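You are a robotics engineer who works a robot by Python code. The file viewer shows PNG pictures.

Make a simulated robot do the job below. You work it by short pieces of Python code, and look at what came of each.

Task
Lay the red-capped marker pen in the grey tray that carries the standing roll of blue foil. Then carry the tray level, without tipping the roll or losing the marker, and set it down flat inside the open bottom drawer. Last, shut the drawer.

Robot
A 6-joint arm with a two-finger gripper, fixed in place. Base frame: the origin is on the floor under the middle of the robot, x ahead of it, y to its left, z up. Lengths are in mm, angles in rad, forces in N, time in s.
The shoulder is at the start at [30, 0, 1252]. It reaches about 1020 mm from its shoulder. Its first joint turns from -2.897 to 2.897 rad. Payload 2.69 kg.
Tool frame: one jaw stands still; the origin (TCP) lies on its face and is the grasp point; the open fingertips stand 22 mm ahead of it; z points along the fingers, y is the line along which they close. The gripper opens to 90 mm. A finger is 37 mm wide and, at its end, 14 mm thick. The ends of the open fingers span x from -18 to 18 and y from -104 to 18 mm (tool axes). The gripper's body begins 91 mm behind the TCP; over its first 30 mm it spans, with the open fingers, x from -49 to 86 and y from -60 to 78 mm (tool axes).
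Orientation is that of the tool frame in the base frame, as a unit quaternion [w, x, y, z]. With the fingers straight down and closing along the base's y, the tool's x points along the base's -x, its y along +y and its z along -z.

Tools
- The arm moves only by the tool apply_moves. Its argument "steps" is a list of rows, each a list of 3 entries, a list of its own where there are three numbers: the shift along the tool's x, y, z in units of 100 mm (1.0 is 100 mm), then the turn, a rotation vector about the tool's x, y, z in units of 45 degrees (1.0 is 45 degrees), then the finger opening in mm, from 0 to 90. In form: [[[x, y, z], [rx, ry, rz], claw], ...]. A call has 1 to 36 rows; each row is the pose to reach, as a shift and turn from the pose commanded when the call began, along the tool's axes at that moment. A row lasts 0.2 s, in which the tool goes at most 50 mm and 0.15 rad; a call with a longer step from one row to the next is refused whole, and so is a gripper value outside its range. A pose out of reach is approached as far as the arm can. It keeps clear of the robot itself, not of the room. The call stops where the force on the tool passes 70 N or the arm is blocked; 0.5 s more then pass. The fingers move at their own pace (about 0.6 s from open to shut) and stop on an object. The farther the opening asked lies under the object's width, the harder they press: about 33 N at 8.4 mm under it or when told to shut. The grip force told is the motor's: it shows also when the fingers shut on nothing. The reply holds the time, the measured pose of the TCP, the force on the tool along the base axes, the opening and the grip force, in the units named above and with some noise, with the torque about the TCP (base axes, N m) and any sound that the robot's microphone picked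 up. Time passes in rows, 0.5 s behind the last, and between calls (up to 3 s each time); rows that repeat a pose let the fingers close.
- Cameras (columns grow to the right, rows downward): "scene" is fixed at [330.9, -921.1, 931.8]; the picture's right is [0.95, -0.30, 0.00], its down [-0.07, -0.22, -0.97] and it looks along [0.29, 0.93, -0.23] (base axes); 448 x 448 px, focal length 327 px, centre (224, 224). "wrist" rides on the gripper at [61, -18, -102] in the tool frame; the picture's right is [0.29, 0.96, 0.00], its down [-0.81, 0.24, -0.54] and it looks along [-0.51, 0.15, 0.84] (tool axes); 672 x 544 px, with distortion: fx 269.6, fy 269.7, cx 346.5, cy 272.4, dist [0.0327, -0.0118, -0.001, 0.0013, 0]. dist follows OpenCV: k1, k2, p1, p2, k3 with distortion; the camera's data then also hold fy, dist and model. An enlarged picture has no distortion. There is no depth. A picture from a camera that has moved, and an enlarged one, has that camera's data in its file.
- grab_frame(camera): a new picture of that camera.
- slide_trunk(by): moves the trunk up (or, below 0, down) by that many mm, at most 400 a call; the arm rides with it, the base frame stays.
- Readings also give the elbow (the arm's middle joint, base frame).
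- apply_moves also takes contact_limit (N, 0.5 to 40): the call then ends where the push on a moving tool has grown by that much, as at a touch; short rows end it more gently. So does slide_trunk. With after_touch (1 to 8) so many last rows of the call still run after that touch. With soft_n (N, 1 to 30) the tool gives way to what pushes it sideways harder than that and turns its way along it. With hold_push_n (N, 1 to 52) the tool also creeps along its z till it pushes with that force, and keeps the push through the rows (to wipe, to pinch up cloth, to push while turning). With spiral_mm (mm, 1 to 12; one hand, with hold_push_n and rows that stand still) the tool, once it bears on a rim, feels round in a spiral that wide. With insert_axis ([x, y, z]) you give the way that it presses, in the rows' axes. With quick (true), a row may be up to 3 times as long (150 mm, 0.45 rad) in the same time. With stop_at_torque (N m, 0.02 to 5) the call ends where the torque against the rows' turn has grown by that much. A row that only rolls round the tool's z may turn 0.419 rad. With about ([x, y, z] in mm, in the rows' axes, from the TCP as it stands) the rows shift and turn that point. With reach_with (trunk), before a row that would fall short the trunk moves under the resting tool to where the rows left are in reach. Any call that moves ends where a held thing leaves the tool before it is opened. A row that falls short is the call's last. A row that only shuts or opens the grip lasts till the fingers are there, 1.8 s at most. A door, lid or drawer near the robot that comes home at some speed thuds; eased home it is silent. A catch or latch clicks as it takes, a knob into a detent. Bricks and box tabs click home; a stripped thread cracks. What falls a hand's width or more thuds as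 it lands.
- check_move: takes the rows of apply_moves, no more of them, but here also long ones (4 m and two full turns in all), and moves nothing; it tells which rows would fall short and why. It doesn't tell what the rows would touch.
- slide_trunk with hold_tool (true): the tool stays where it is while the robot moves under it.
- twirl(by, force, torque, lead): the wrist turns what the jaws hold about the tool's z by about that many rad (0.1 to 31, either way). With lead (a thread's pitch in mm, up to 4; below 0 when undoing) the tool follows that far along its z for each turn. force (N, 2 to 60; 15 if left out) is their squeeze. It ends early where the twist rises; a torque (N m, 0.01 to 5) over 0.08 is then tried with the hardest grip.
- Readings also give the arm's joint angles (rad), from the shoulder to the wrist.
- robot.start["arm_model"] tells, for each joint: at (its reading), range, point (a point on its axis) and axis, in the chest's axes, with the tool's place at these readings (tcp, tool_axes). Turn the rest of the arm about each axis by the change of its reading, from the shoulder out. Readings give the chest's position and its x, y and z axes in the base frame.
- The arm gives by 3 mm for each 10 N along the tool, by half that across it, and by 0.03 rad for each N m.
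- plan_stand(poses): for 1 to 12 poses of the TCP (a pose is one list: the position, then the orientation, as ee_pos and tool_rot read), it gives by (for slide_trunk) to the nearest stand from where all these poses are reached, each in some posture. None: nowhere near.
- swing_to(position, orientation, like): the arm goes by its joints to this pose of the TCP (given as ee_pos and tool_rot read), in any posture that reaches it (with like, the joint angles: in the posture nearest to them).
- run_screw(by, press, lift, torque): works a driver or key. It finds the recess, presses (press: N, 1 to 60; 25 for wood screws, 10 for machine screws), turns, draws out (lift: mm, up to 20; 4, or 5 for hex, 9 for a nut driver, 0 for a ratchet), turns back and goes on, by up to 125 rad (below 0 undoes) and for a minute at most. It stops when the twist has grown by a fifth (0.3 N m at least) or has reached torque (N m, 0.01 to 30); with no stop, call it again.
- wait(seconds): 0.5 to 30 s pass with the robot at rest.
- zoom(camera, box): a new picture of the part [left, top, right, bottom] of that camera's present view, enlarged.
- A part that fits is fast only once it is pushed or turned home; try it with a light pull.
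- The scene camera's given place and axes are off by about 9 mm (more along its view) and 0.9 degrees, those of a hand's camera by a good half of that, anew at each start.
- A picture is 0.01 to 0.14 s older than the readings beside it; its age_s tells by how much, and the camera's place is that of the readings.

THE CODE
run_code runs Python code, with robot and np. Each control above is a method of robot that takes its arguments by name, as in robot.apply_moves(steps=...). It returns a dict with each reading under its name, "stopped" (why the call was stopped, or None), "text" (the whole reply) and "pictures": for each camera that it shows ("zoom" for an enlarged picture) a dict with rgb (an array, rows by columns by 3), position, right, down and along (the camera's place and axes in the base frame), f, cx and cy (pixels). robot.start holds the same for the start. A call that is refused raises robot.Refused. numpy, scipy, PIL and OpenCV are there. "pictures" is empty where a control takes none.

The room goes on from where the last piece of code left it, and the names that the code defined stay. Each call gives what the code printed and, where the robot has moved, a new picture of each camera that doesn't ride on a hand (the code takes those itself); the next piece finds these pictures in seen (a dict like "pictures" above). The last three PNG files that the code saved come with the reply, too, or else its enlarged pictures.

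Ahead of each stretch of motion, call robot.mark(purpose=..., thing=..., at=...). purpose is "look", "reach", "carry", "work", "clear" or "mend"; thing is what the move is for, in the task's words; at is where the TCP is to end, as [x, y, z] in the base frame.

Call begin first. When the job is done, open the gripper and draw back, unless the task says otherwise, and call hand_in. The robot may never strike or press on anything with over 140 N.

Request:
begin()

```text
The code runs in /workdir/runs/start0.
t: 0.0
ee_pos: [390.1, -231.4, 1076.8]
tool_rot: [-0.001, 0.0, 1.0, -0.001]
contact_force: [-0.8, -0.5, 0.2]
ft_torque: [-0.01, 0.01, 0.02]
width: 90.0
gripper_force: 0.0
joint angles: [0.571, 0.393, 0.0, 2.185, 0.0, 0.562, -0.572]
elbow: [189.1, -103.5, 1611.1]
trunk travel left (down, up): [-321.0, 219.0]
chest position: [2.1, -1.7, 1251.7]
chest axes: [[1.0, -0.0004, -0.0022], [0.0004, 1.0, 0.0012], [0.0022, -0.0012, 1.0]]
at 0 s; pictures: scene
```

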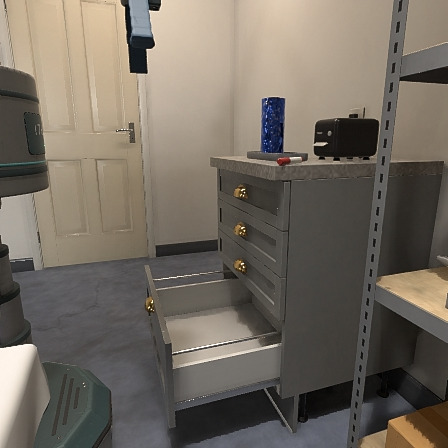

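```python
import json
from PIL import Image
print({k:(v if k not in('pictures',) else None) for k,v in robot.start.items()})
def show(p,name):
    Image.fromarray(np.asarray(p['rgb']).astype(np.uint8)).save(name)
def meta(p): return {k:v for k,v in p.items() if k!='rgb'}
r=robot.grab_frame(camera='wrist'); w0=r['pictures']['wrist']; show(w0,'w0.png'); print(meta(w0))
r=robot.zoom(camera='scene',box=[220,85,330,195]); z0=r['pictures']['zoom']; show(z0,'z0.png'); print(meta(z0))
r=robot.zoom(camera='scene',box=[120,240,320,440]); z1=r['pictures']['zoom']; show(z1,'z1.png'); print(meta(z1))
```

```text
{'stopped': None, 'text': 't: 0.0\nee_pos: [390.1, -231.4, 1076.8]\ntool_rot: [-0.001, 0.0, 1.0, -0.001]\ncontact_force: [-0.8, -0.5, 0.2]\nft_torque: [-0.01, 0.01, 0.02]\nwidth: 90.0\ngripper_force: 0.0\njoint angles: [0.571, 0.393, 0.0, 2.185, 0.0, 0.562, -0.572]\nelbow: [189.1, -103.5, 1611.1]\ntrunk travel left (down, up): [-321.0, 219.0]\nchest position: [2.1, -1.7, 1251.7]\nchest axes: [[1.0, -0.0004, -0.0022], [0.0004, 1.0, 0.0012], [0.0022, -0.0012, 1.0]]', 't': 0.0, 'ee_pos': [390.1, -231.4, 1076.8], 'tool_rot': [-0.001, 0.0, 1.0, -0.001], 'contact_force': [-0.8, -0.5, 0.2], 'ft_torque': [-0.01, 0.01, 0.02], 'width': 90.0, 'gripper_force': 0.0, 'joint angles': [0.571, 0.393, 0.0, 2.185, 0.0, 0.562, -0.572], 'elbow': [189.1, -103.5, 1611.1], 'trunk travel left (down, up)': [-321.0, 219.0], 'chest position': [2.1, -1.7, 1251.7], 'chest axes': [[1.0, -0.0004, -0.0022], [0.0004, 1.0, 0.0012], [0.0022, -0.0012, 1.0]], 'pictures': None, 'arm_model': {'at': [0.57142, 0.39287, 0.0, 2.18533, 0.0007, 0.56217, -0.57177], 'range': [[-2.86234, 2.86234], [-1.46608, 2.05949], [0.0, 0.0], [0.03491, 2.56563], [-2.86234, 2.86234], [-2.00713, 2.00713], [-3.00197, 3.00197]], 'point': [[27.6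, 1.3, -172.4], [27.2, 1.5, 0.7], [66.1, -23.5, 113.3], [187.7, -101.8, 360.8], [269.8, -154.6, 280.8], [384.7, -228.4, 66.0], [384.9, -228.5, -4.0]], 'axis': [[0.0022, -0.0012, -1.0], [0.5409, 0.8411, 0.0002], [0.0, 0.0, 0.0], [0.5409, 0.8411, 0.0002], [0.4511, -0.2899, -0.8441], [0.5414, 0.8408, 0.0006], [0.0035, -0.0016, -1.0]], 'slides': [False, False, False, False, False, False, False], 'tcp': [385.5, -228.8, -172.0], 'tool_axes': [[-1.0, 0.0004, -0.0035], [0.0004, 1.0, -0.0016], [0.0035, -0.0016, -1.0]]}}
{'position': array([ 330.6, -249.1, 1179.9]), 'right': array([-2.892e-01,  9.572e-01,  3.000e-04]), 'down': array([0.8087, 0.2442, 0.5351]), 'along': array([ 0.5121,  0.155 , -0.8448]), 'f': 269.6, 'cx': 346.5, 'cy': 272.4, 'fy': 269.7, 'dist': array([ 0.0327, -0.0118, -0.001 ,  0.0013,  0.    ]), 'model': 'radial', 'age_s': 0.04}
{'position': array([ 330.9, -921.1,  931.8]), 'right': array([ 0.9532, -0.3022,  0.    ]), 'down': array([-0.0708, -0.2233, -0.9722]), 'along': array([ 0.2938,  0.9267, -0.2343]), 'f': 1333.0, 'cx': 16.3, 'cy': 566.1, 'age_s': 0.068}
{'position': array([ 330.9, -921.1,  931.8]), 'right': array([ 0.9532, -0.3022,  0.    ]), 'down': array([-0.0708, -0.2233, -0.9722]), 'along': array([ 0.2938,  0.9267, -0.2343]), 'f': 733.2, 'cx': 233.0, 'cy': -35.8, 'age_s': 0.068}
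at 0 s; pictures: w0.png, z0.png, z1.png
```

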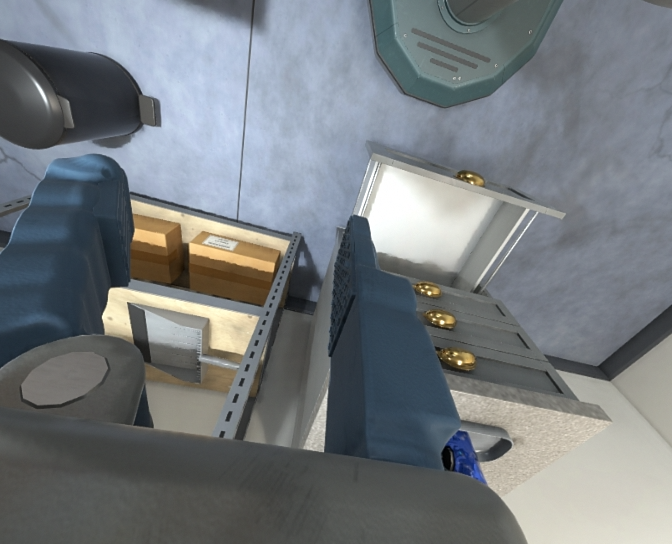

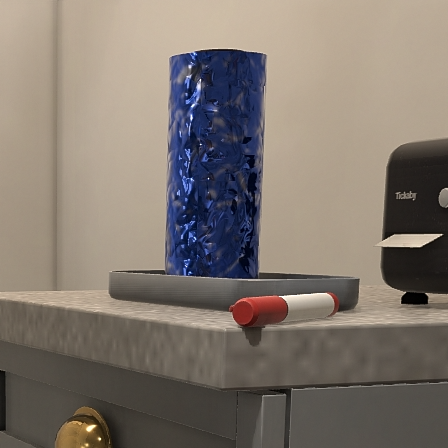

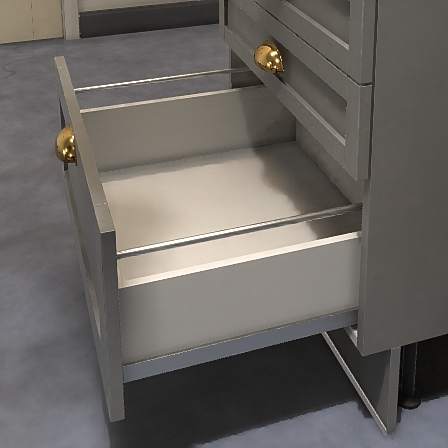

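```python
import cv2
from scipy.spatial.transform import Rotation as Rot
def ray(p,u,v):
    if p.get('dist') is not None:
        K=np.array([[p['f'],0,p['cx']],[0,p.get('fy',p['f']),p['cy']],[0,0,1]])
        x,y=cv2.undistortPoints(np.array([[[u,v]]],float),K,np.array(p['dist'],float))[0,0]
    else:
        x=(u-p['cx'])/p['f']; y=(v-p['cy'])/p['f']
    d=np.array(p['right'])*x+np.array(p['down'])*y+np.array(p['along'])
    return np.array(p['position'],float), d/np.linalg.norm(d)
def onz(p,u,v,z):
    o,d=ray(p,u,v); return o+d*(z-o[2])/d[2]
def onplane(p,u,v,n,c):
    o,d=ray(p,u,v); n=np.array(n,float); return o+d*(c-o@n)/(d@n)
def tri(obs):
    A=np.zeros((3,3));b=np.zeros(3);rs=[]
    for p,u,v in obs:
        o,d=ray(p,u,v);M=np.eye(3)-np.outer(d,d);A+=M;b+=M@o;rs.append((o,M))
    X=np.linalg.solve(A,b)
    return X.round(1),[round(float(np.linalg.norm(M@(X-o))),1) for o,M in rs]
def proj(p,X):
    X=np.atleast_2d(np.array(X,float))-np.array(p['position'])
    c=np.stack([X@np.array(p['right']),X@np.array(p['down']),X@np.array(p['along'])],1)
    if p.get('dist') is not None:
        K=np.array([[p['f'],0,p['cx']],[0,p.get('fy',p['f']),p['cy']],[0,0,1]])
        return cv2.projectPoints(c,np.zeros(3),np.zeros(3),K,np.array(p['dist'],float))[0][:,0]
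    return np.stack([c[:,0]/c[:,2]*p['f']+p['cx'],c[:,1]/c[:,2]*p['f']+p['cy']],1)
def zoom(cam,box,name=None,scale=2):
    p=robot.zoom(camera=cam,box=box)['pictures']['zoom']
    if name:
        im=Image.fromarray(np.asarray(p['rgb']).astype(np.uint8))
        im.resize((int(im.width*scale),int(im.height*scale)),Image.LANCZOS).save(name)
    return p
s0=robot.grab_frame(camera='scene')['pictures']['scene']
za=zoom('wrist',[340,120,600,330],'za.png',1.5)
zb=zoom('wrist',[420,330,630,500],'zb.png',1.5)
zc=zoom('scene',[130,130,350,350],'zc.png',2)
print(meta(za),za['rgb'].shape,meta(zb),zb['rgb'].shape,meta(zc))
```

```text
{'position': array([ 330.6, -249.1, 1179.9]), 'right': array([-2.892e-01,  9.572e-01,  3.000e-04]), 'down': array([0.8087, 0.2442, 0.5351]), 'along': array([ 0.5121,  0.155 , -0.8448]), 'f': 704.2, 'cx': 20.7, 'cy': 393.7, 'age_s': 0.04} (544, 672, 3) {'position': array([ 330.6, -249.1, 1179.9]), 'right': array([-2.892e-01,  9.572e-01,  3.000e-04]), 'down': array([0.8087, 0.2442, 0.5351]), 'along': array([ 0.5121,  0.155 , -0.8448]), 'f': 876.2, 'cx': -230.8, 'cy': -183.8, 'age_s': 0.04} (544, 672, 3) {'position': array([ 330.9, -921.1,  931.8]), 'right': array([ 0.9532, -0.3022,  0.    ]), 'down': array([-0.0708, -0.2233, -0.9722]), 'along': array([ 0.2938,  0.9267, -0.2343]), 'f': 666.5, 'cx': 191.4, 'cy': 191.4, 'age_s': 0.068}
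at 0 s; pictures: za.png, zb.png, zc.png
```

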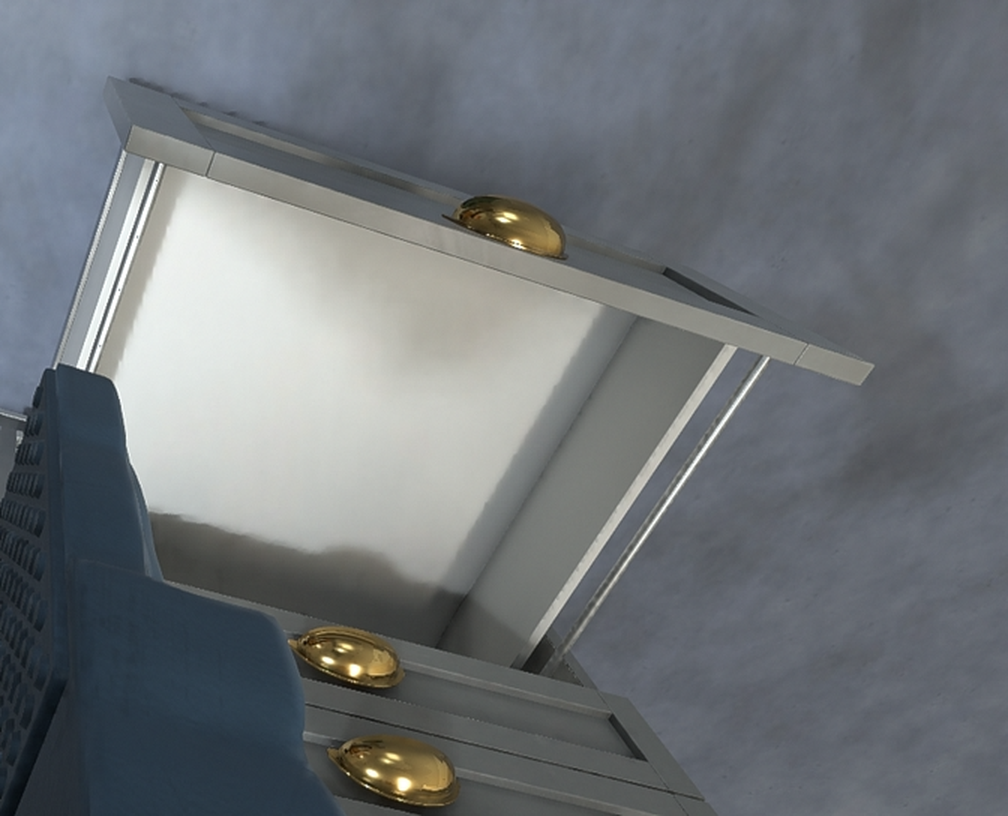

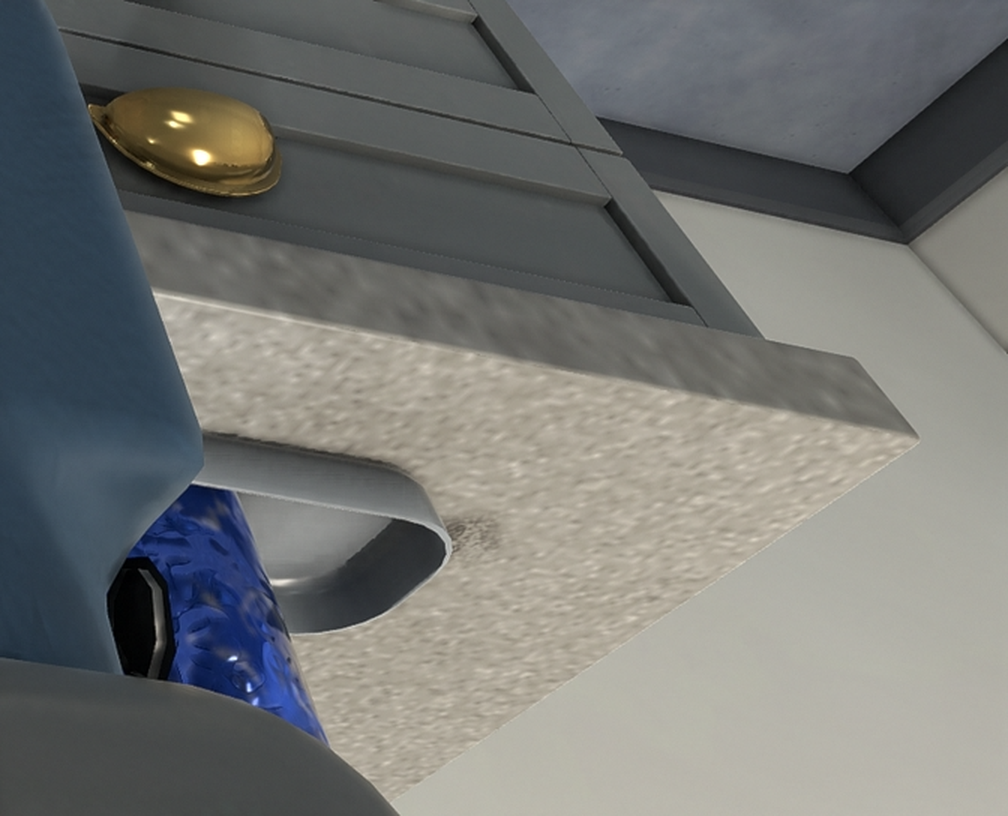

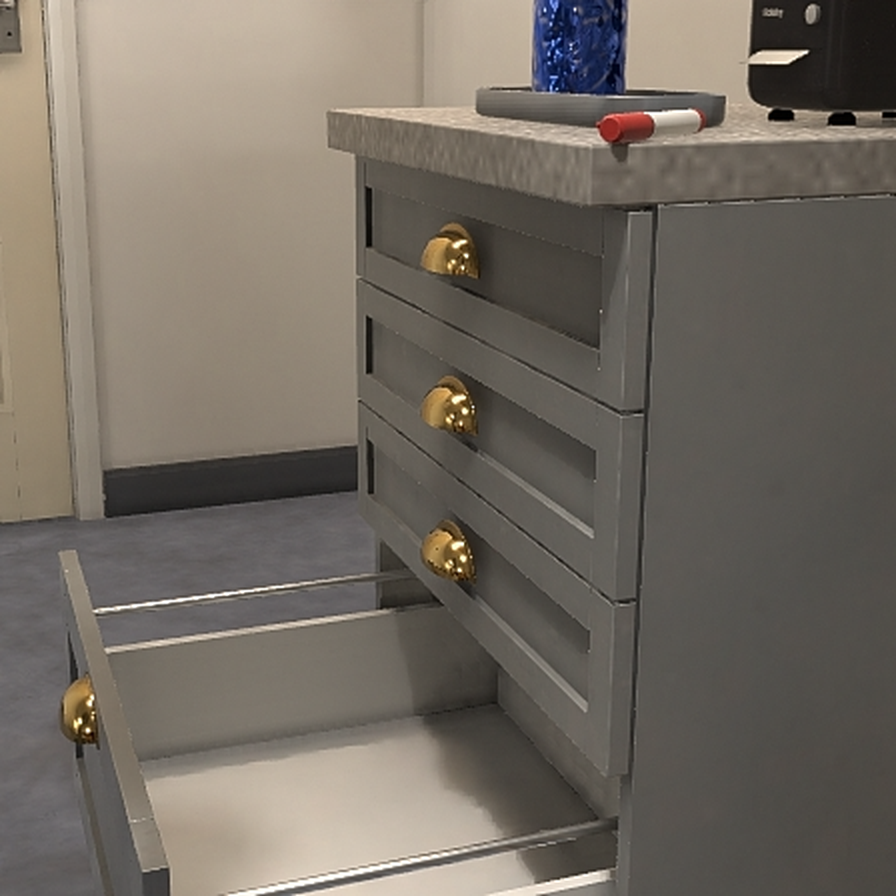

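```python
print('counter far-left top',tri([(zb,919/1.5,438/1.5),(zc,327/2,110/2)]))
print('counter far-left bottom',tri([(zb,853/1.5,357/1.5),(zc,328/2,148/2)]))
print('drawer front top far outer',tri([(za,874/1.5,364/1.5),(zc,59/2,551/2)]))
print('drawer front top far inner',tri([(za,861/1.5,386/1.5),(zc,76/2,550/2)]))
print('drawer front top near outer',tri([(za,132/1.5,125/1.5),(z1,101,233)]))
print('drawer front top near inner',tri([(za,124/1.5,150/1.5),(z1,115,231)]))
print('drawer front bottom near outer',tri([(za,109/1.5,76/1.5),(z1,111,421)]))
print('handle',tri([(za,510/1.5,222/1.5),(zc,78/2,712/2)]))
print('3rd drawer far bottom',tri([(za,624/1.5,696/1.5),(zc,358/2,512/2)]))
print('top drawer far bottom',tri([(zb,625/1.5,156/1.5),(zc,357/2,277/2)]))
print('rail far front',tri([(za,765/1.5,358/1.5),(zc,95/2,611/2)]))
print('side far front top',tri([(za,730/1.5,346/1.5),(zc,106/2,650/2)]))
zd=zoom('scene',[240,135,320,185],'zd.png',2)
ze=zoom('scene',[140,260,300,420],'ze.png',2)
zf=zoom('scene',[100,0,190,90],'zf.png',2)
```

```text
counter far-left top (array([689.6, 395.8, 884.5]), [0.1, 0.1])
counter far-left bottom (array([692.1, 401.1, 846.7]), [0.3, 0.3])
drawer front top far outer (array([409.1, 418.8, 440.1]), [4.7, 4.7])
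drawer front top far inner (array([426.5, 423.8, 437.4]), [4.5, 4.5])
drawer front top near outer (array([ 416.5, -152.3,  427.1]), [3.3, 3.3])
drawer front top near inner (array([ 432.7, -152.1,  426.3]), [3.2, 3.2])
drawer front bottom near outer (array([ 417.3, -150.6,  159.5]), [2.7, 2.7])
handle (array([400.7, 131. , 401.5]), [4.5, 4.5])
3rd drawer far bottom (array([725.5, 410.1, 451.9]), [1.1, 1.1])
top drawer far bottom (array([724.9, 410.4, 711.8]), [0.4, 0.4])
rail far front (array([437.8, 385.1, 383.3]), [3.0, 3.0])
side far front top (array([445.4, 387.4, 337.5]), [1.3, 1.3])
at 0 s; pictures: zd.png, ze.png, zf.png
```

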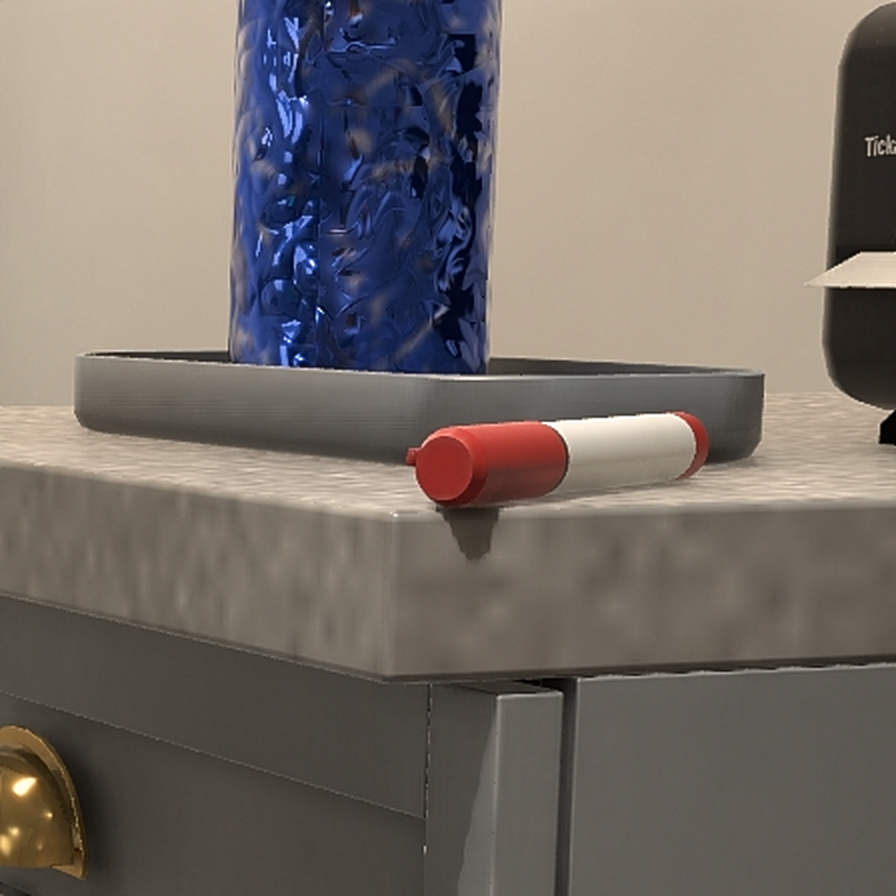

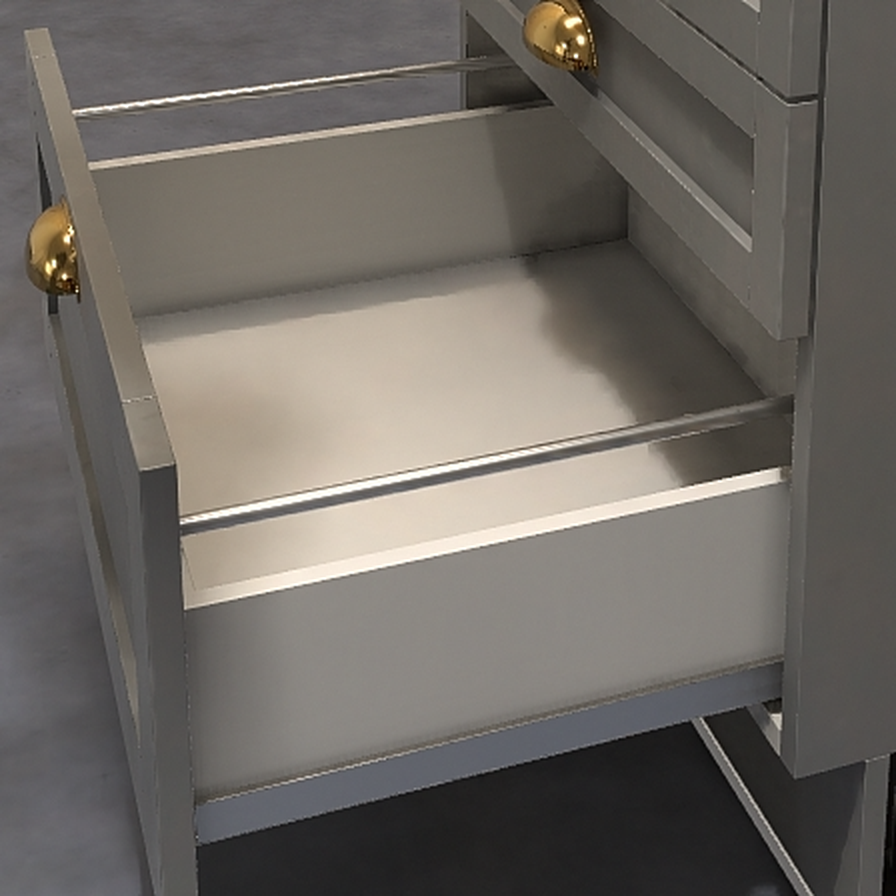

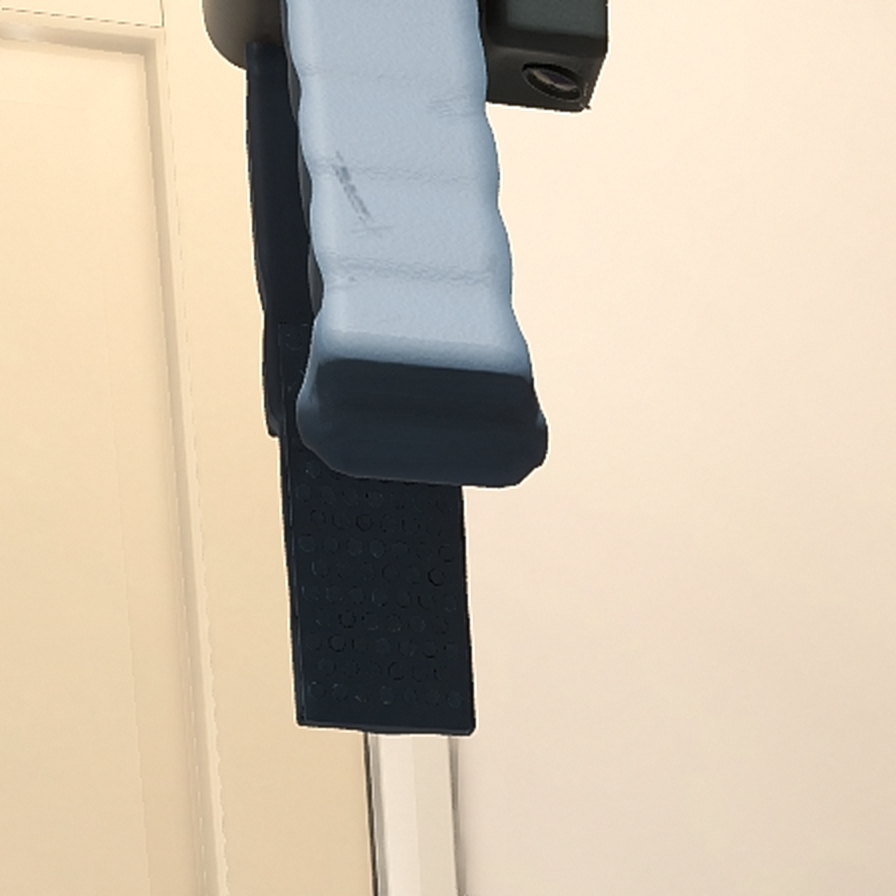

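```python
print('near corner top',onplane(zd,394/2,513/2,[1,0,0],692),'bottom',onplane(zd,388/2,680/2,[1,0,0],692))
for zc_ in (880,884):
    print('z',zc_)
    print(' corner',onz(zd,394/2,513/2,zc_))
    print(' marker cap ctr',onz(zd,444/2,467/2,zc_+10),'tail',onz(zd,690/2,445/2,zc_+9))
    print(' tray bottom left',onz(zd,85/2,428/2,zc_),'near',onz(zd,400/2,460/2,zc_),'right',onz(zd,745/2,458/2,zc_))
    print(' wrist tray bottom',onz(zb,205/1.5,433/1.5,zc_),onz(zb,385/1.5,463/1.5,zc_))
    print(' wrist tray top',onz(zb,195/1.5,484/1.5,zc_+24),onz(zb,400/1.5,516/1.5,zc_+24),onz(zb,450/1.5,550/1.5,zc_+24),onz(zb,380/1.5,615/1.5,zc_+24),onz(zb,295/1.5,634/1.5,zc_+24))
print('drawer floor far edge',onplane(ze,145/2,318/2,[0,1,0],378),onplane(ze,628/2,238/2,[0,1,0],378))
print('drawer floor far edge w',onplane(za,638/1.5,317/1.5,[0,1,0],378),onplane(za,440/1.5,640/1.5,[0,1,0],378))
print('shelf post', tri([(w0,298,235),(s0,355,447)]), ray(w0,298,235), onz(w0,298,235,0))
print('shelf post scene', [onplane(s0,u,v,[1,0,0],700) for u,v in [(400,5),(378,200),(355,440)]])
print('shelf post wrist', [onplane(w0,u,v,[1,0,0],700) for u,v in [(298,235),(270,315),(228,430)]])
zg=zoom('wrist',[90,170,330,450],'zg.png',1.5)
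zh=zoom('scene',[230,0,448,218],'zh.png',2)
```

```text
near corner top [ 692.         -192.33451053  883.08828456] bottom [ 692.         -192.35054117  847.08215626]
z 880
 corner [ 714.89345687 -146.13134991  880.        ]
 marker cap ctr [ 729.3294355 -141.9148323  890.       ] tail [857.19865249 -34.70066964 889.        ]
 tray bottom left [832.62870873 343.84871516 880.        ] near [831.63283032  86.75790801 880.        ] right [936.52959119  66.85756796 880.        ]
 wrist tray bottom [776.50161433 121.97041499 880.        ] [774.88781155 205.6911074  880.        ]
 wrist tray top [774.03144236 106.64343706 904.        ] [771.70512337 197.55661835 904.        ] [789.10639654 232.91498594 904.        ] [845.97564084 237.09507138 904.        ] [872.04149097 211.04708336 904.        ]
z 884
 corner [ 685.24145248 -205.97448891  884.        ]
 marker cap ctr [ 691.20221679 -216.47800624  894.        ] tail [ 808.01186254 -117.54172855  893.        ]
 tray bottom left [793.8851791  246.16927769 884.        ] near [792.96620249   8.93104253 884.        ] right [889.76282739  -9.43259173 884.        ]
 wrist tray bottom [770.55427703 117.0211597  884.        ] [768.96199879 199.625204   884.        ]
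 wrist tray top [767.60257041 101.48586639 908.        ] [765.30997842 191.08098778 908.        ] [782.45896781 225.92672953 908.        ] [838.50372144 230.04621206 908.        ] [864.19166871 204.37586795 908.        ]
drawer floor far edge [478.92820383 378.         209.4425528 ] [881.0881579  378.         214.92075734]
drawer floor far edge w [463.9772068  378.         219.16723593] [842.06797201 378.         222.77218015]
shelf post (array([ 888. , -314.7,   97.1]), [22.7, 22.7]) (array([ 330.6, -249.1, 1179.9]), array([ 0.44093548, -0.04955317, -0.89616984])) [ 911.13702976 -314.34186355    0.        ]
shelf post scene [array([ 700.        , -526.11646417, 1111.74114297]), array([ 700.        , -525.63364094,  851.30709373]), array([ 700.        , -534.50675981,  417.48267806])]
shelf post wrist [array([ 700.        , -290.61387967,  429.12091501]), array([ 700.        , -288.83651583,  790.56069938]), array([ 700.        , -289.31677412, 1000.94961941])]
at 0 s; pictures: zg.png, zh.png
```

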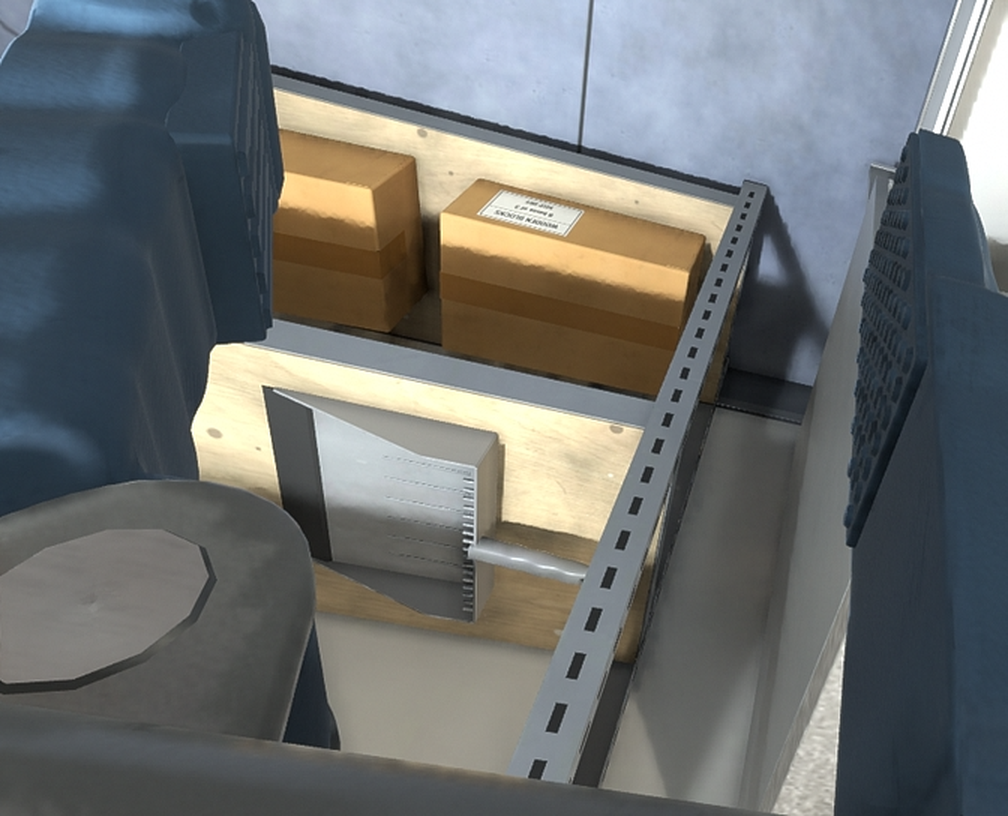

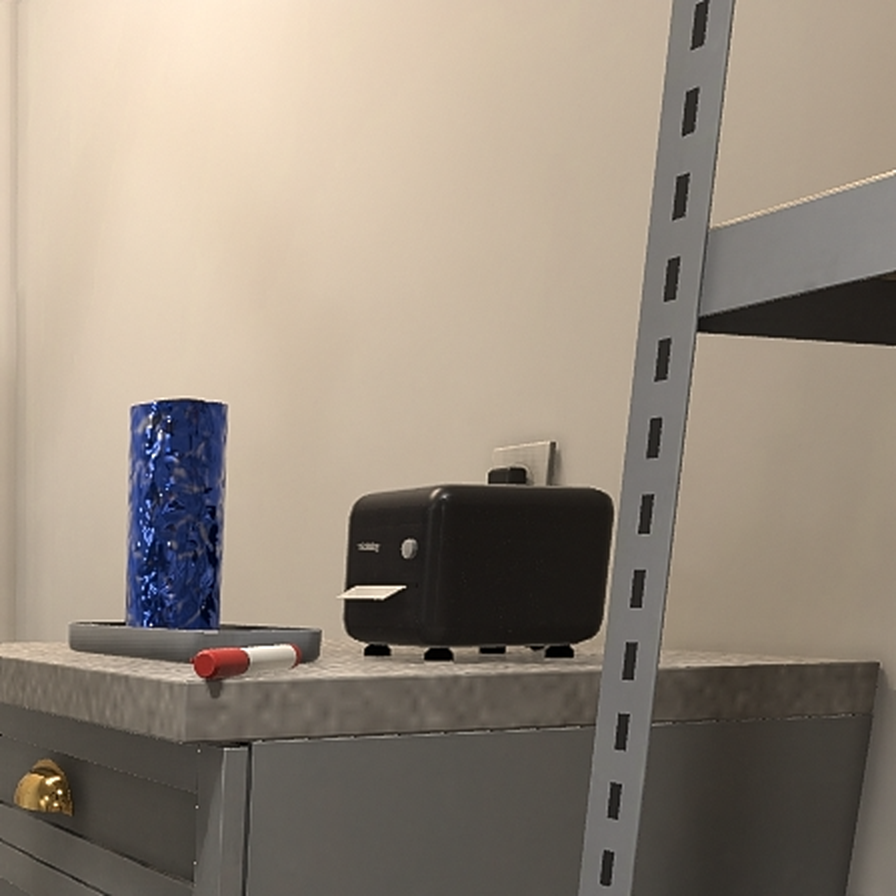

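```python
from scipy.spatial.transform import Slerp
from scipy.interpolate import PchipInterpolator, CubicSpline
def q2R(q): return Rot.from_quat([q[1],q[2],q[3],q[0]])
def R2q(R): x,y,z,w=R.as_quat(); return [float(w),float(x),float(y),float(z)]
DOWN=Rot.from_matrix(np.diag([-1.,1,-1]))
def ori(yaw=0,pitch=0,roll=0):
    # yaw about base z; pitch>0: fingers lean toward tool -x ; roll about tool x
    return Rot.from_euler('z',yaw,degrees=True)*DOWN*Rot.from_euler('x',roll,degrees=True)*Rot.from_euler('y',-pitch,degrees=True)
S={'p':np.array(robot.start['ee_pos'],float),'R':q2R(robot.start['tool_rot']),'w':90.,'last':robot.start}
def rows_of(poses):
    out=[]
    for p,R,w in poses:
        d=S['R'].inv().apply(np.array(p,float)-S['p'])/100
        rv=(S['R'].inv()*R).as_rotvec()/(np.pi/4)
        out.append([[float(x) for x in d],[float(x) for x in rv],float(w)])
    return out
def run(poses,quiet=False,**kw):
    r=robot.apply_moves(steps=rows_of(poses),**kw)
    S['last']=r
    if r['stopped']:
        S['p']=np.array(r['ee_pos'],float);S['R']=q2R(r['tool_rot'])
    else:
        S['p']=np.array(poses[-1][0],float);S['R']=poses[-1][1]
    S['w']=poses[-1][2]
    if not quiet: print(r['text'],'\nstopped:',r['stopped'],'cmd',S['p'].round(1),'rot err deg',np.degrees((q2R(r['tool_rot'])*S['R'].inv()).as_rotvec()).round(2))
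    return r
def ease(t): return t*t*(3-2*t)
def mj(t): return t**3*(10-15*t+6*t*t)
def line(p,R=None,w=None,n=10,e=ease):
    R=S['R'] if R is None else R; w=S['w'] if w is None else w
    sl=Slerp([0,1],Rot.concatenate([S['R'],R]))
    return [(S['p']+(np.array(p,float)-S['p'])*e(i/n),sl(min(1,e(i/n))),S['w']+(w-S['w'])*e(i/n)) for i in range(1,n+1)]
def wrist(name=None,scale=1.5):
    p=robot.grab_frame(camera='wrist')['pictures']['wrist']
    if name:
        im=Image.fromarray(np.asarray(p['rgb']).astype(np.uint8)); im.resize((int(im.width*scale),int(im.height*scale)),Image.LANCZOS).save(name)
    return p
tgt=[715,-150,1040]
P=line(tgt,ori(15),70,n=13)
print(robot.check_move(steps=rows_of(P))['text'])
robot.mark(purpose='reach',thing='red-capped marker pen',at=[755,-142,906])
r=run(P)
w1=wrist('w1.png'); print(meta(w1))
```

```text
every row is in reach
t: 3.8
ee_pos: [714.8, -150.1, 1041.2]
tool_rot: [-0.001, -0.132, 0.991, 0.001]
contact_force: [0.0, 0.4, 0.1]
ft_torque: [0.0, -0.02, 0.01]
width: 70.9
gripper_force: 0.2
joint angles: [0.216, 0.974, 0.0, 1.155, 0.002, 1.012, -0.48]
elbow: [379.4, -77.5, 1448.0]
joints allow a turn about the tool's z of: [3.491, -2.443]
trunk travel left (down, up): [-321.0, 219.0]
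chest position: [5.0, -1.2, 1251.1]
chest axes: [[1.0, 0.0, -0.004], [0.0, 1.0, 0.0008], [0.004, -0.0008, 1.0]] 
stopped: None cmd [ 715. -150. 1040.] rot err deg [0.1  0.13 0.17]
{'position': array([ 661.5, -183.4, 1145.2]), 'right': array([-0.5262,  0.8503,  0.0035]), 'down': array([0.7188, 0.4427, 0.5361]), 'along': array([ 0.4543,  0.2846, -0.8442]), 'f': 269.6, 'cx': 346.5, 'cy': 272.4, 'fy': 269.7, 'dist': array([ 0.0327, -0.0118, -0.001 ,  0.0013,  0.    ]), 'model': 'radial', 'age_s': 0.042}
at 4 s; pictures: scene, w1.png
```

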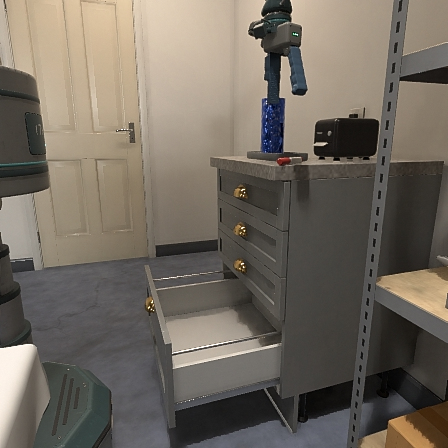

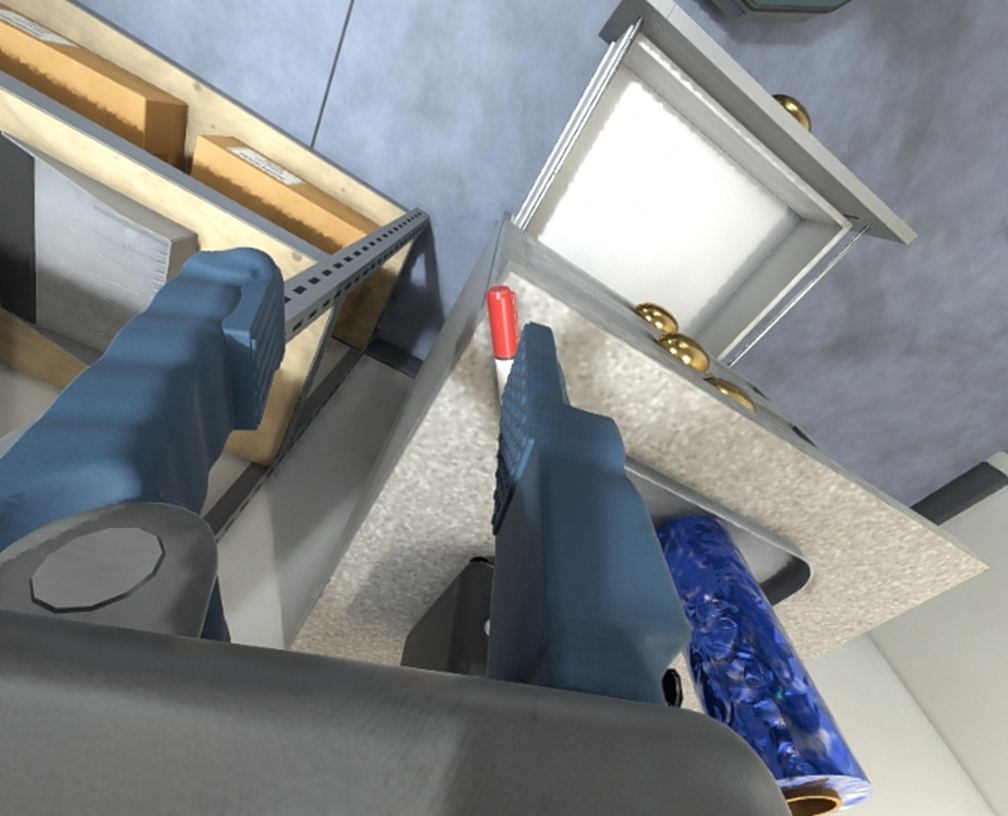

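```python
y1=zoom('wrist',[290,160,400,280],'y1.png',1.5)
y2=zoom('wrist',[400,290,600,544],'y2.png',1.5)
y3=zoom('scene',[230,0,340,110],'y3.png',2)
y4=zoom('wrist',[330,0,630,270],None)
```

```text
at 4 s; pictures: y1.png, y2.png, y3.png
```

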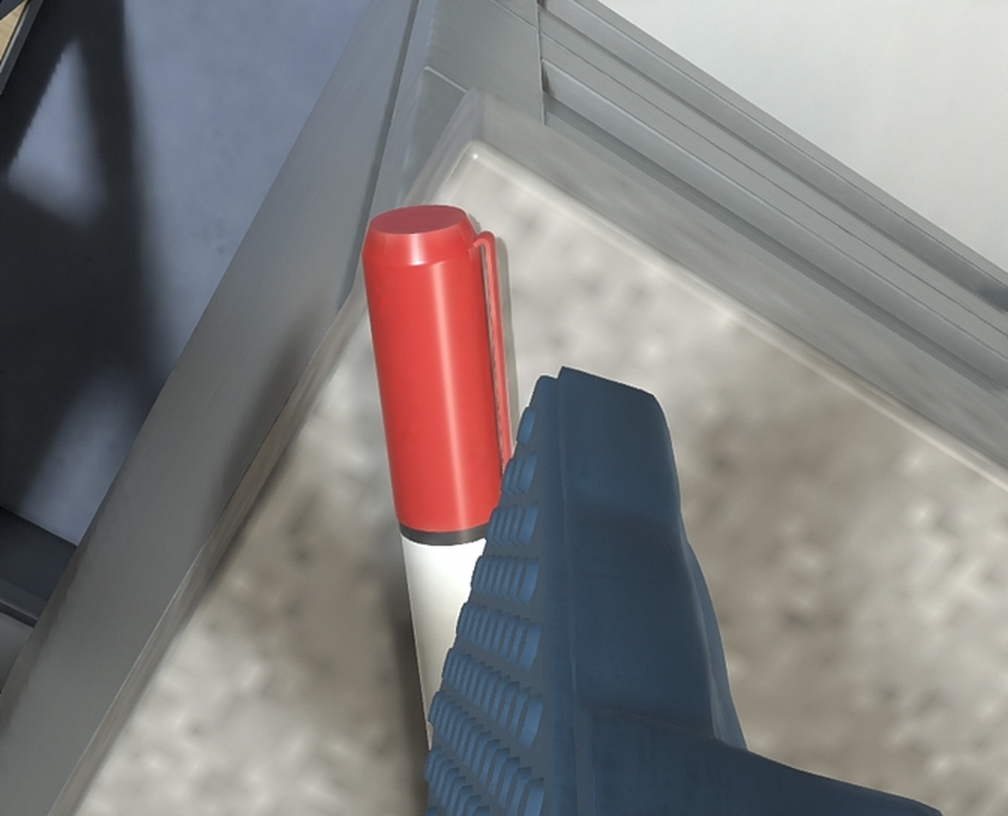

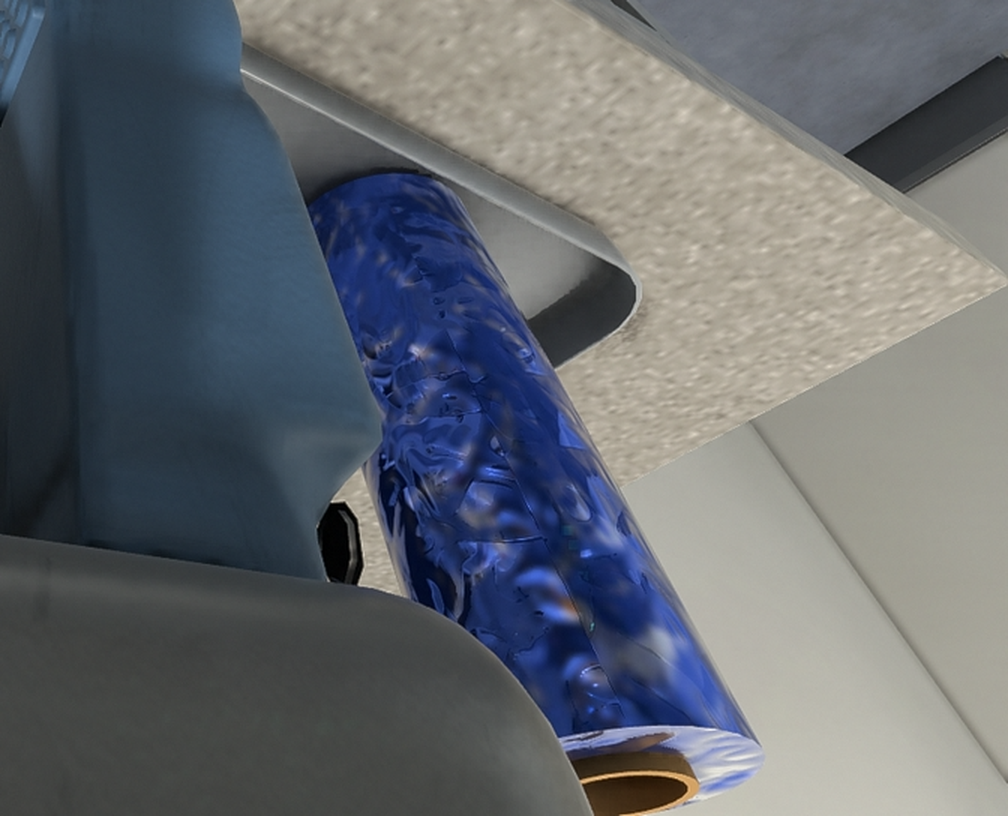

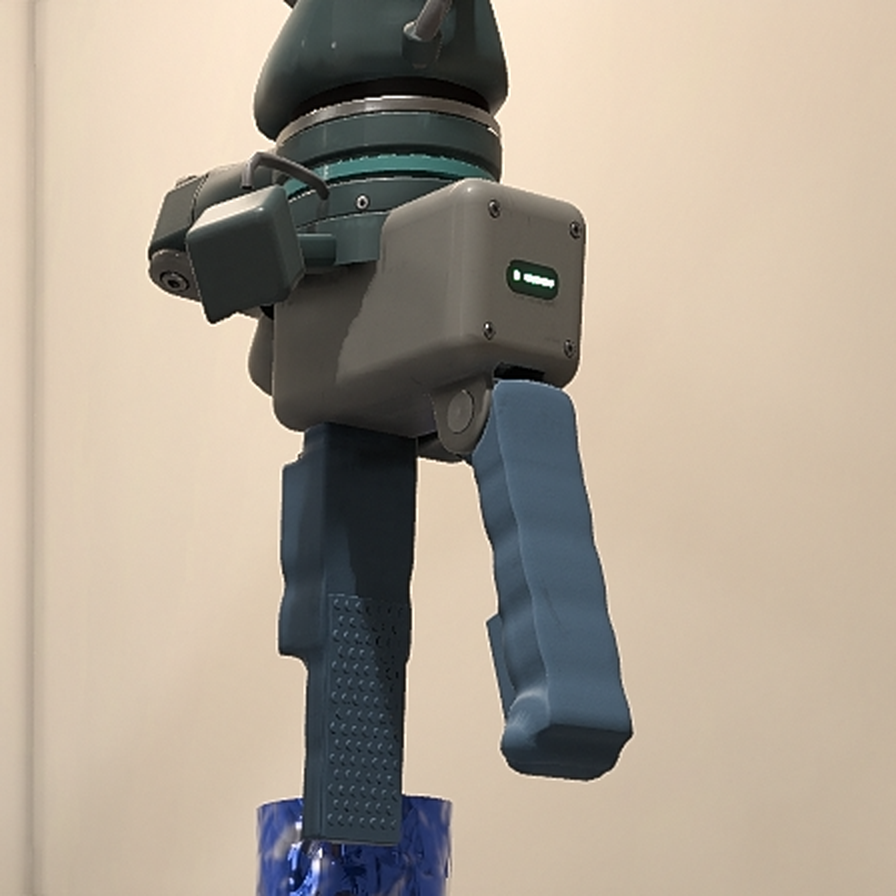

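```python
print('corner',tri([(y1,474/1.5,146/1.5),(zd,394/2,513/2)]))
print('far corner',tri([(w1,989/1.5,568/1.5),(zb,919/1.5,438/1.5),(zc,327/2,110/2)]),tri([(w1,989/1.5,568/1.5),(zb,919/1.5,438/1.5)]))
print('cap ctr',tri([(y1,419/1.5,219/1.5),(zd,444/2,467/2)]))
zm=893
A=onz(y1,419/1.5,219/1.5,zm);print(A)
e1=onz(y1,363/1.5,252/1.5,zm);e2=onz(y1,398/1.5,520/1.5,zm);e3=onz(y1,403/1.5,545/1.5,zm);e4=onz(y1,426/1.5,730/1.5,zm);f1=onz(y1,481/1.5,270/1.5,zm);f2=onz(y1,501/1.5,480/1.5,zm)
for a,b in((e1,e2),(e3,e4),(f1,f2)): print(a.round(1),b.round(1),np.degrees(np.arctan2(*(b-a)[[1,0]])))
for ang in (38,40,42):
    n=np.array([-np.sin(np.radians(ang)),np.cos(np.radians(ang)),0])
    T=onplane(zd,682/2,445/2,n,n@A);print(ang,'tail',T,np.linalg.norm(T-A),'dia',(f1-e1)@n,(A-e3)@n)
print('tray top',[onz(y2,u/1.5,v/1.5,907).round(0) for u,v in[(243,70),(440,175),(600,255),(640,295),(622,328),(556,368)]])
print('tray bottom',[onz(y2,u/1.5,v/1.5,883).round(0) for u,v in[(245,43),(590,222)]])
print('roll top',tri([(y2,625/1.5,795/1.5),(z0,217,52)]))
print('roll base',[onz(y2,u/1.5,v/1.5,886).round(0) for u,v in[(312,203),(350,180),(400,172),(445,185)]])
Rm=q2R(S['last']['tool_rot']);pm=np.array(S['last']['ee_pos'])
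def totool(X): return Rm.inv().apply(X-pm).round(1)
print('fixed tip corner',totool(tri([(y1,563/1.5,367/1.5),(y3,320/2,842/2)])[0]),tri([(y1,563/1.5,367/1.5),(y3,320/2,842/2)])[1])
print('pivot',totool(tri([(w1,98/1.5,569/1.5),(y3,460/2,410/2)])[0]))
xa=Rm.apply([1,0,0])
print('fixed prof',[totool(onplane(w1,u/1.5,v/1.5,xa,xa@pm+18.5)) for u,v in [(529,323),(551,329),(564,405),(612,420),(626,470),(690,635),(535,450),(550,680)]])
print('moving prof',[totool(onplane(w1,u/1.5,v/1.5,xa,xa@pm+17)) for u,v in [(245,288),(224,322),(250,255),(195,255),(160,295),(60,385)]])
Image.fromarray(y4['rgb']).resize((1008,816),Image.LANCZOS).save('y4.png')
```

```text
corner (array([ 716.3, -151.5,  880.8]), [3.6, 3.6])
far corner (array([707.8, 424.5, 876.5]), [12.6, 5.6, 12.1]) (array([723.4, 457.1, 857.6]), [1.1, 1.1])
cap ctr (array([ 726.7, -154.2,  891.2]), [3.3, 3.3])
[ 729.21321    -155.75127172  893.        ]
[ 737.2 -160.   893. ] [ 769.6 -135.9  893. ] 36.650143421996
[ 772.8 -133.2  893. ] [ 799.2 -113.8  893. ] 36.35499693512151
[ 730.8 -144.9  893. ] [ 756.1 -126.2  893. ] 36.57585234961354
38 tail [829.55287366 -77.35733473 891.08955566] 127.34719179735342 dia 15.84024350479626 9.065854806135613
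40 tail [836.35406392 -65.84942071 890.53430071] 139.8841844824848 dia 15.681388130112452 10.744006680104656
42 tail [844.6510253  -51.81059596 889.85692973] 155.368697520591 dia 15.503427399524771 12.409068636921358
tray top [array([792.,  -6., 907.]), array([793.,  92., 907.]), array([792., 184., 907.]), array([801., 221., 907.]), array([820., 234., 907.]), array([856., 233., 907.])]
tray bottom [array([795.,   4., 883.]), array([793., 199., 883.])]
roll top (array([ 816.3,   80.9, 1078.7]), [3.8, 3.8])
roll base [array([846.,  83., 886.]), array([827.,  87., 886.]), array([813., 101., 886.]), array([808., 123., 886.])]
fixed tip corner [23.6 -0.4 10.5] [3.8, 3.8]
pivot [ 24.4 -43.8 -90.1]
fixed prof [array([18.5, -2.4, 14.8]), array([18.5,  4.7, 15.1]), array([ 18.5,   4.6, -29.4]), array([ 18.5,  15.6, -30.6]), array([ 18.5,  14.9, -47.2]), array([ 18.5,  16. , -76.8]), array([ 18.5,  -2.6, -47.7]), array([ 18.5,  -2.4, -84.2])]
moving prof [array([ 17. , -69.8, -11.2]), array([ 17. , -64.4, -28.5]), array([ 17. , -79.4,   9.3]), array([ 17. , -86.5,  -0.7]), array([ 17. , -78.1, -24.6]), array([ 17. , -69.1, -55.8])]
at 4 s; pictures: y4.png
```

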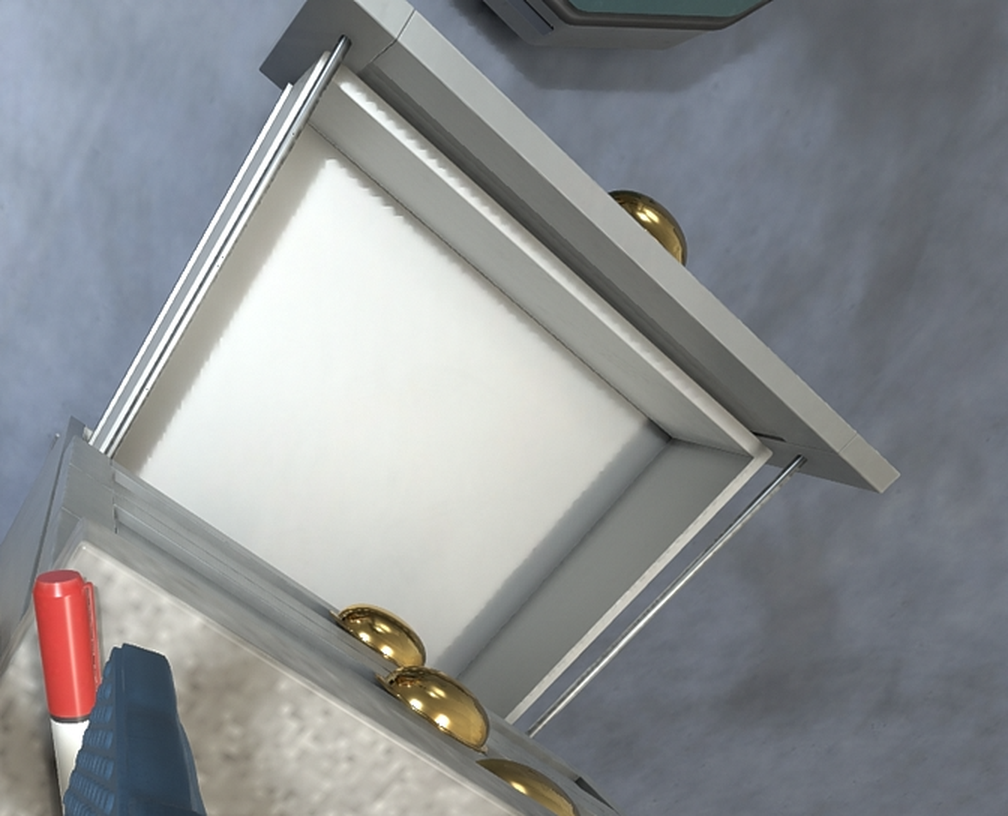

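```python
from scipy.optimize import least_squares
def isw(p): return np.linalg.norm(np.array(p['position'])-[330.9,-921.1,931.8])>1
CAL={'w':np.zeros(6),'s':np.zeros(6)}
def cor(p,cal=None):
    cal=CAL if cal is None else cal
    c=cal['w' if isw(p) else 's']
    M=np.stack([p['right'],p['down'],p['along']],1)
    M2=M@Rot.from_rotvec(c[3:]).as_matrix()
    q=dict(p);q['position']=np.array(p['position'])+M@c[:3];q['right'],q['down'],q['along']=M2.T
    return q
def W(p,u,v): return (p,u/1.5,v/1.5)
def C(p,u,v): return (p,u/2,v/2)
OB={
'cft':[W(zb,919,438),C(zc,327,110),W(w1,989,568)],
'cnt':[W(y1,474,144),C(zd,394,513)],
'cnb':[W(y1,476,88),C(zd,388,680)],
'cfb':[W(zb,853,357),C(zc,328,148)],
'dfo':[W(za,874,364),C(ze,24,30),W(y4,900,474)],
'dfi':[W(za,861,386),C(ze,47,28),W(y4,882,493)],
'dno':[W(za,132,125),C(ze,140,470)],
'dni':[W(za,124,150),C(ze,176,464)],
'sno':[W(za,215,152),C(ze,122,401),W(y4,415,11)],
'sni':[W(za,207,177),C(ze,157,398),W(y4,398,39)],
'sfo':[W(za,808,343),W(y4,858,433),C(ze,31,57)],
'sfi':[W(za,796,365),W(y4,838,453)],
'dbi':[W(y4,259,69),(z1,124,418)],
'dbo':[W(za,109,76),(z1,111,421)],
'cap':[W(y1,419,219),C(zd,444,467)],
'roll':[W(y2,625,795),(z0,217,52)],
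'tip':[W(y1,563,367),C(y3,320,842)],
'd3':[W(za,624,696),C(zc,358,512)],
'd1':[W(zb,625,156),C(zc,357,277)],
}
EQ=[('cft','cnt',2),('cfb','cnb',2),('dfo','dno',2),('dfi','dni',2),('sno','dno',2),('sni','dni',2),('sfo','dfo',2),('sfi','dfi',2),('dfo','dfi',2),('cnt','cnb',0),('cnt','cnb',1),('cft','cfb',0),('cft','cfb',1),('dbi','dni',0),('dbi','dni',1),('dbo','dno',0),('dbo','dno',1)]
KN={'tip':(pm+Rm.apply([18.5,1.5,21]),2.0)}
def BA():
    names=list(OB); X0=np.concatenate([tri(OB[n])[0] for n in names])
    def res(x):
        cal={'w':x[:6],'s':x[6:12]};X=dict(zip(names,x[12:].reshape(-1,3)));o=[]
        for n in names:
            for p,u,v in OB[n]:
                e=(proj(cor(p,cal),X[n])[0]-[u,v])/p['f']; o+=list(e/np.hypot(0.0015,0.7/p['f']))
        for a,b,k in EQ:o.append((X[a][k]-X[b][k])/0.7)
        for n,(P_,s) in KN.items(): o+=list((X[n]-P_)/s)
        o+=list(x[:3]/3.5)+list(x[3:6]/0.006)+list(x[6:9]/7)+list(x[9:12]/0.01)
        return np.array(o)
    s=least_squares(res,np.concatenate([np.zeros(12),X0]),x_scale=np.r_[[1]*3,[.001]*3,[1]*3,[.001]*3,np.ones(len(X0))],loss='soft_l1')
    CAL['w']=s.x[:6];CAL['s']=s.x[6:12]
    print('cost',s.cost,'w',s.x[:3].round(1),np.degrees(s.x[3:6]).round(2),'s',s.x[6:9].round(1),np.degrees(s.x[9:12]).round(2))
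    X=dict(zip(names,s.x[12:].reshape(-1,3)))
    for n in names: print(n,X[n].round(1),tri([(cor(p),u,v) for p,u,v in OB[n]])[1])
    return X
X=BA();print(totool(X['tip']))
```

```text
cost 6.639496875966559 w [ 2.   0.8 -8.7] [-0.23 -0.    0.11] s [0.9 4.4 7.6] [-0.28  0.43  0.27]
cft [719.4 453.5 869.5] [0.9, 0.7, 0.8]
cnt [ 720.2 -150.6  869.5] [0.2, 0.2]
cnb [ 720.4 -150.6  831.5] [0.0, 0.0]
cfb [719.3 453.5 831.4] [0.0, 0.0]
dfo [417.6 451.9 416.5] [0.5, 0.3, 0.5]
dfi [434.6 453.9 416.4] [0.4, 0.3, 0.4]
dno [ 420.7 -147.2  416.5] [0.2, 0.2]
dni [ 437.2 -147.1  416.3] [0.0, 0.0]
sno [420.4 -87.5 416.6] [0.1, 0.4, 0.3]
sni [436.6 -87.5 416.3] [0.9, 0.6, 0.9]
sfo [417.7 392.6 416.5] [0.4, 0.4, 0.3]
sfi [435.  394.  416.4] [0.8, 0.8]
dbi [ 437.3 -147.   147.9] [0.1, 0.1]
dbo [ 420.8 -147.   148.9] [0.2, 0.2]
cap [ 731.3 -153.2  880.1] [0.1, 0.1]
roll [ 852.9  140.3 1073.7] [0.4, 0.4]
tip [ 697.3 -154.  1019.6] [0.0, 0.0]
d3 [746.5 445.4 426. ] [0.3, 0.3]
d1 [750.7 456.2 691.1] [0.3, 0.3]
[17.8  0.8 21.7]
at 4 s; pictures: none, as the robot has not moved
```

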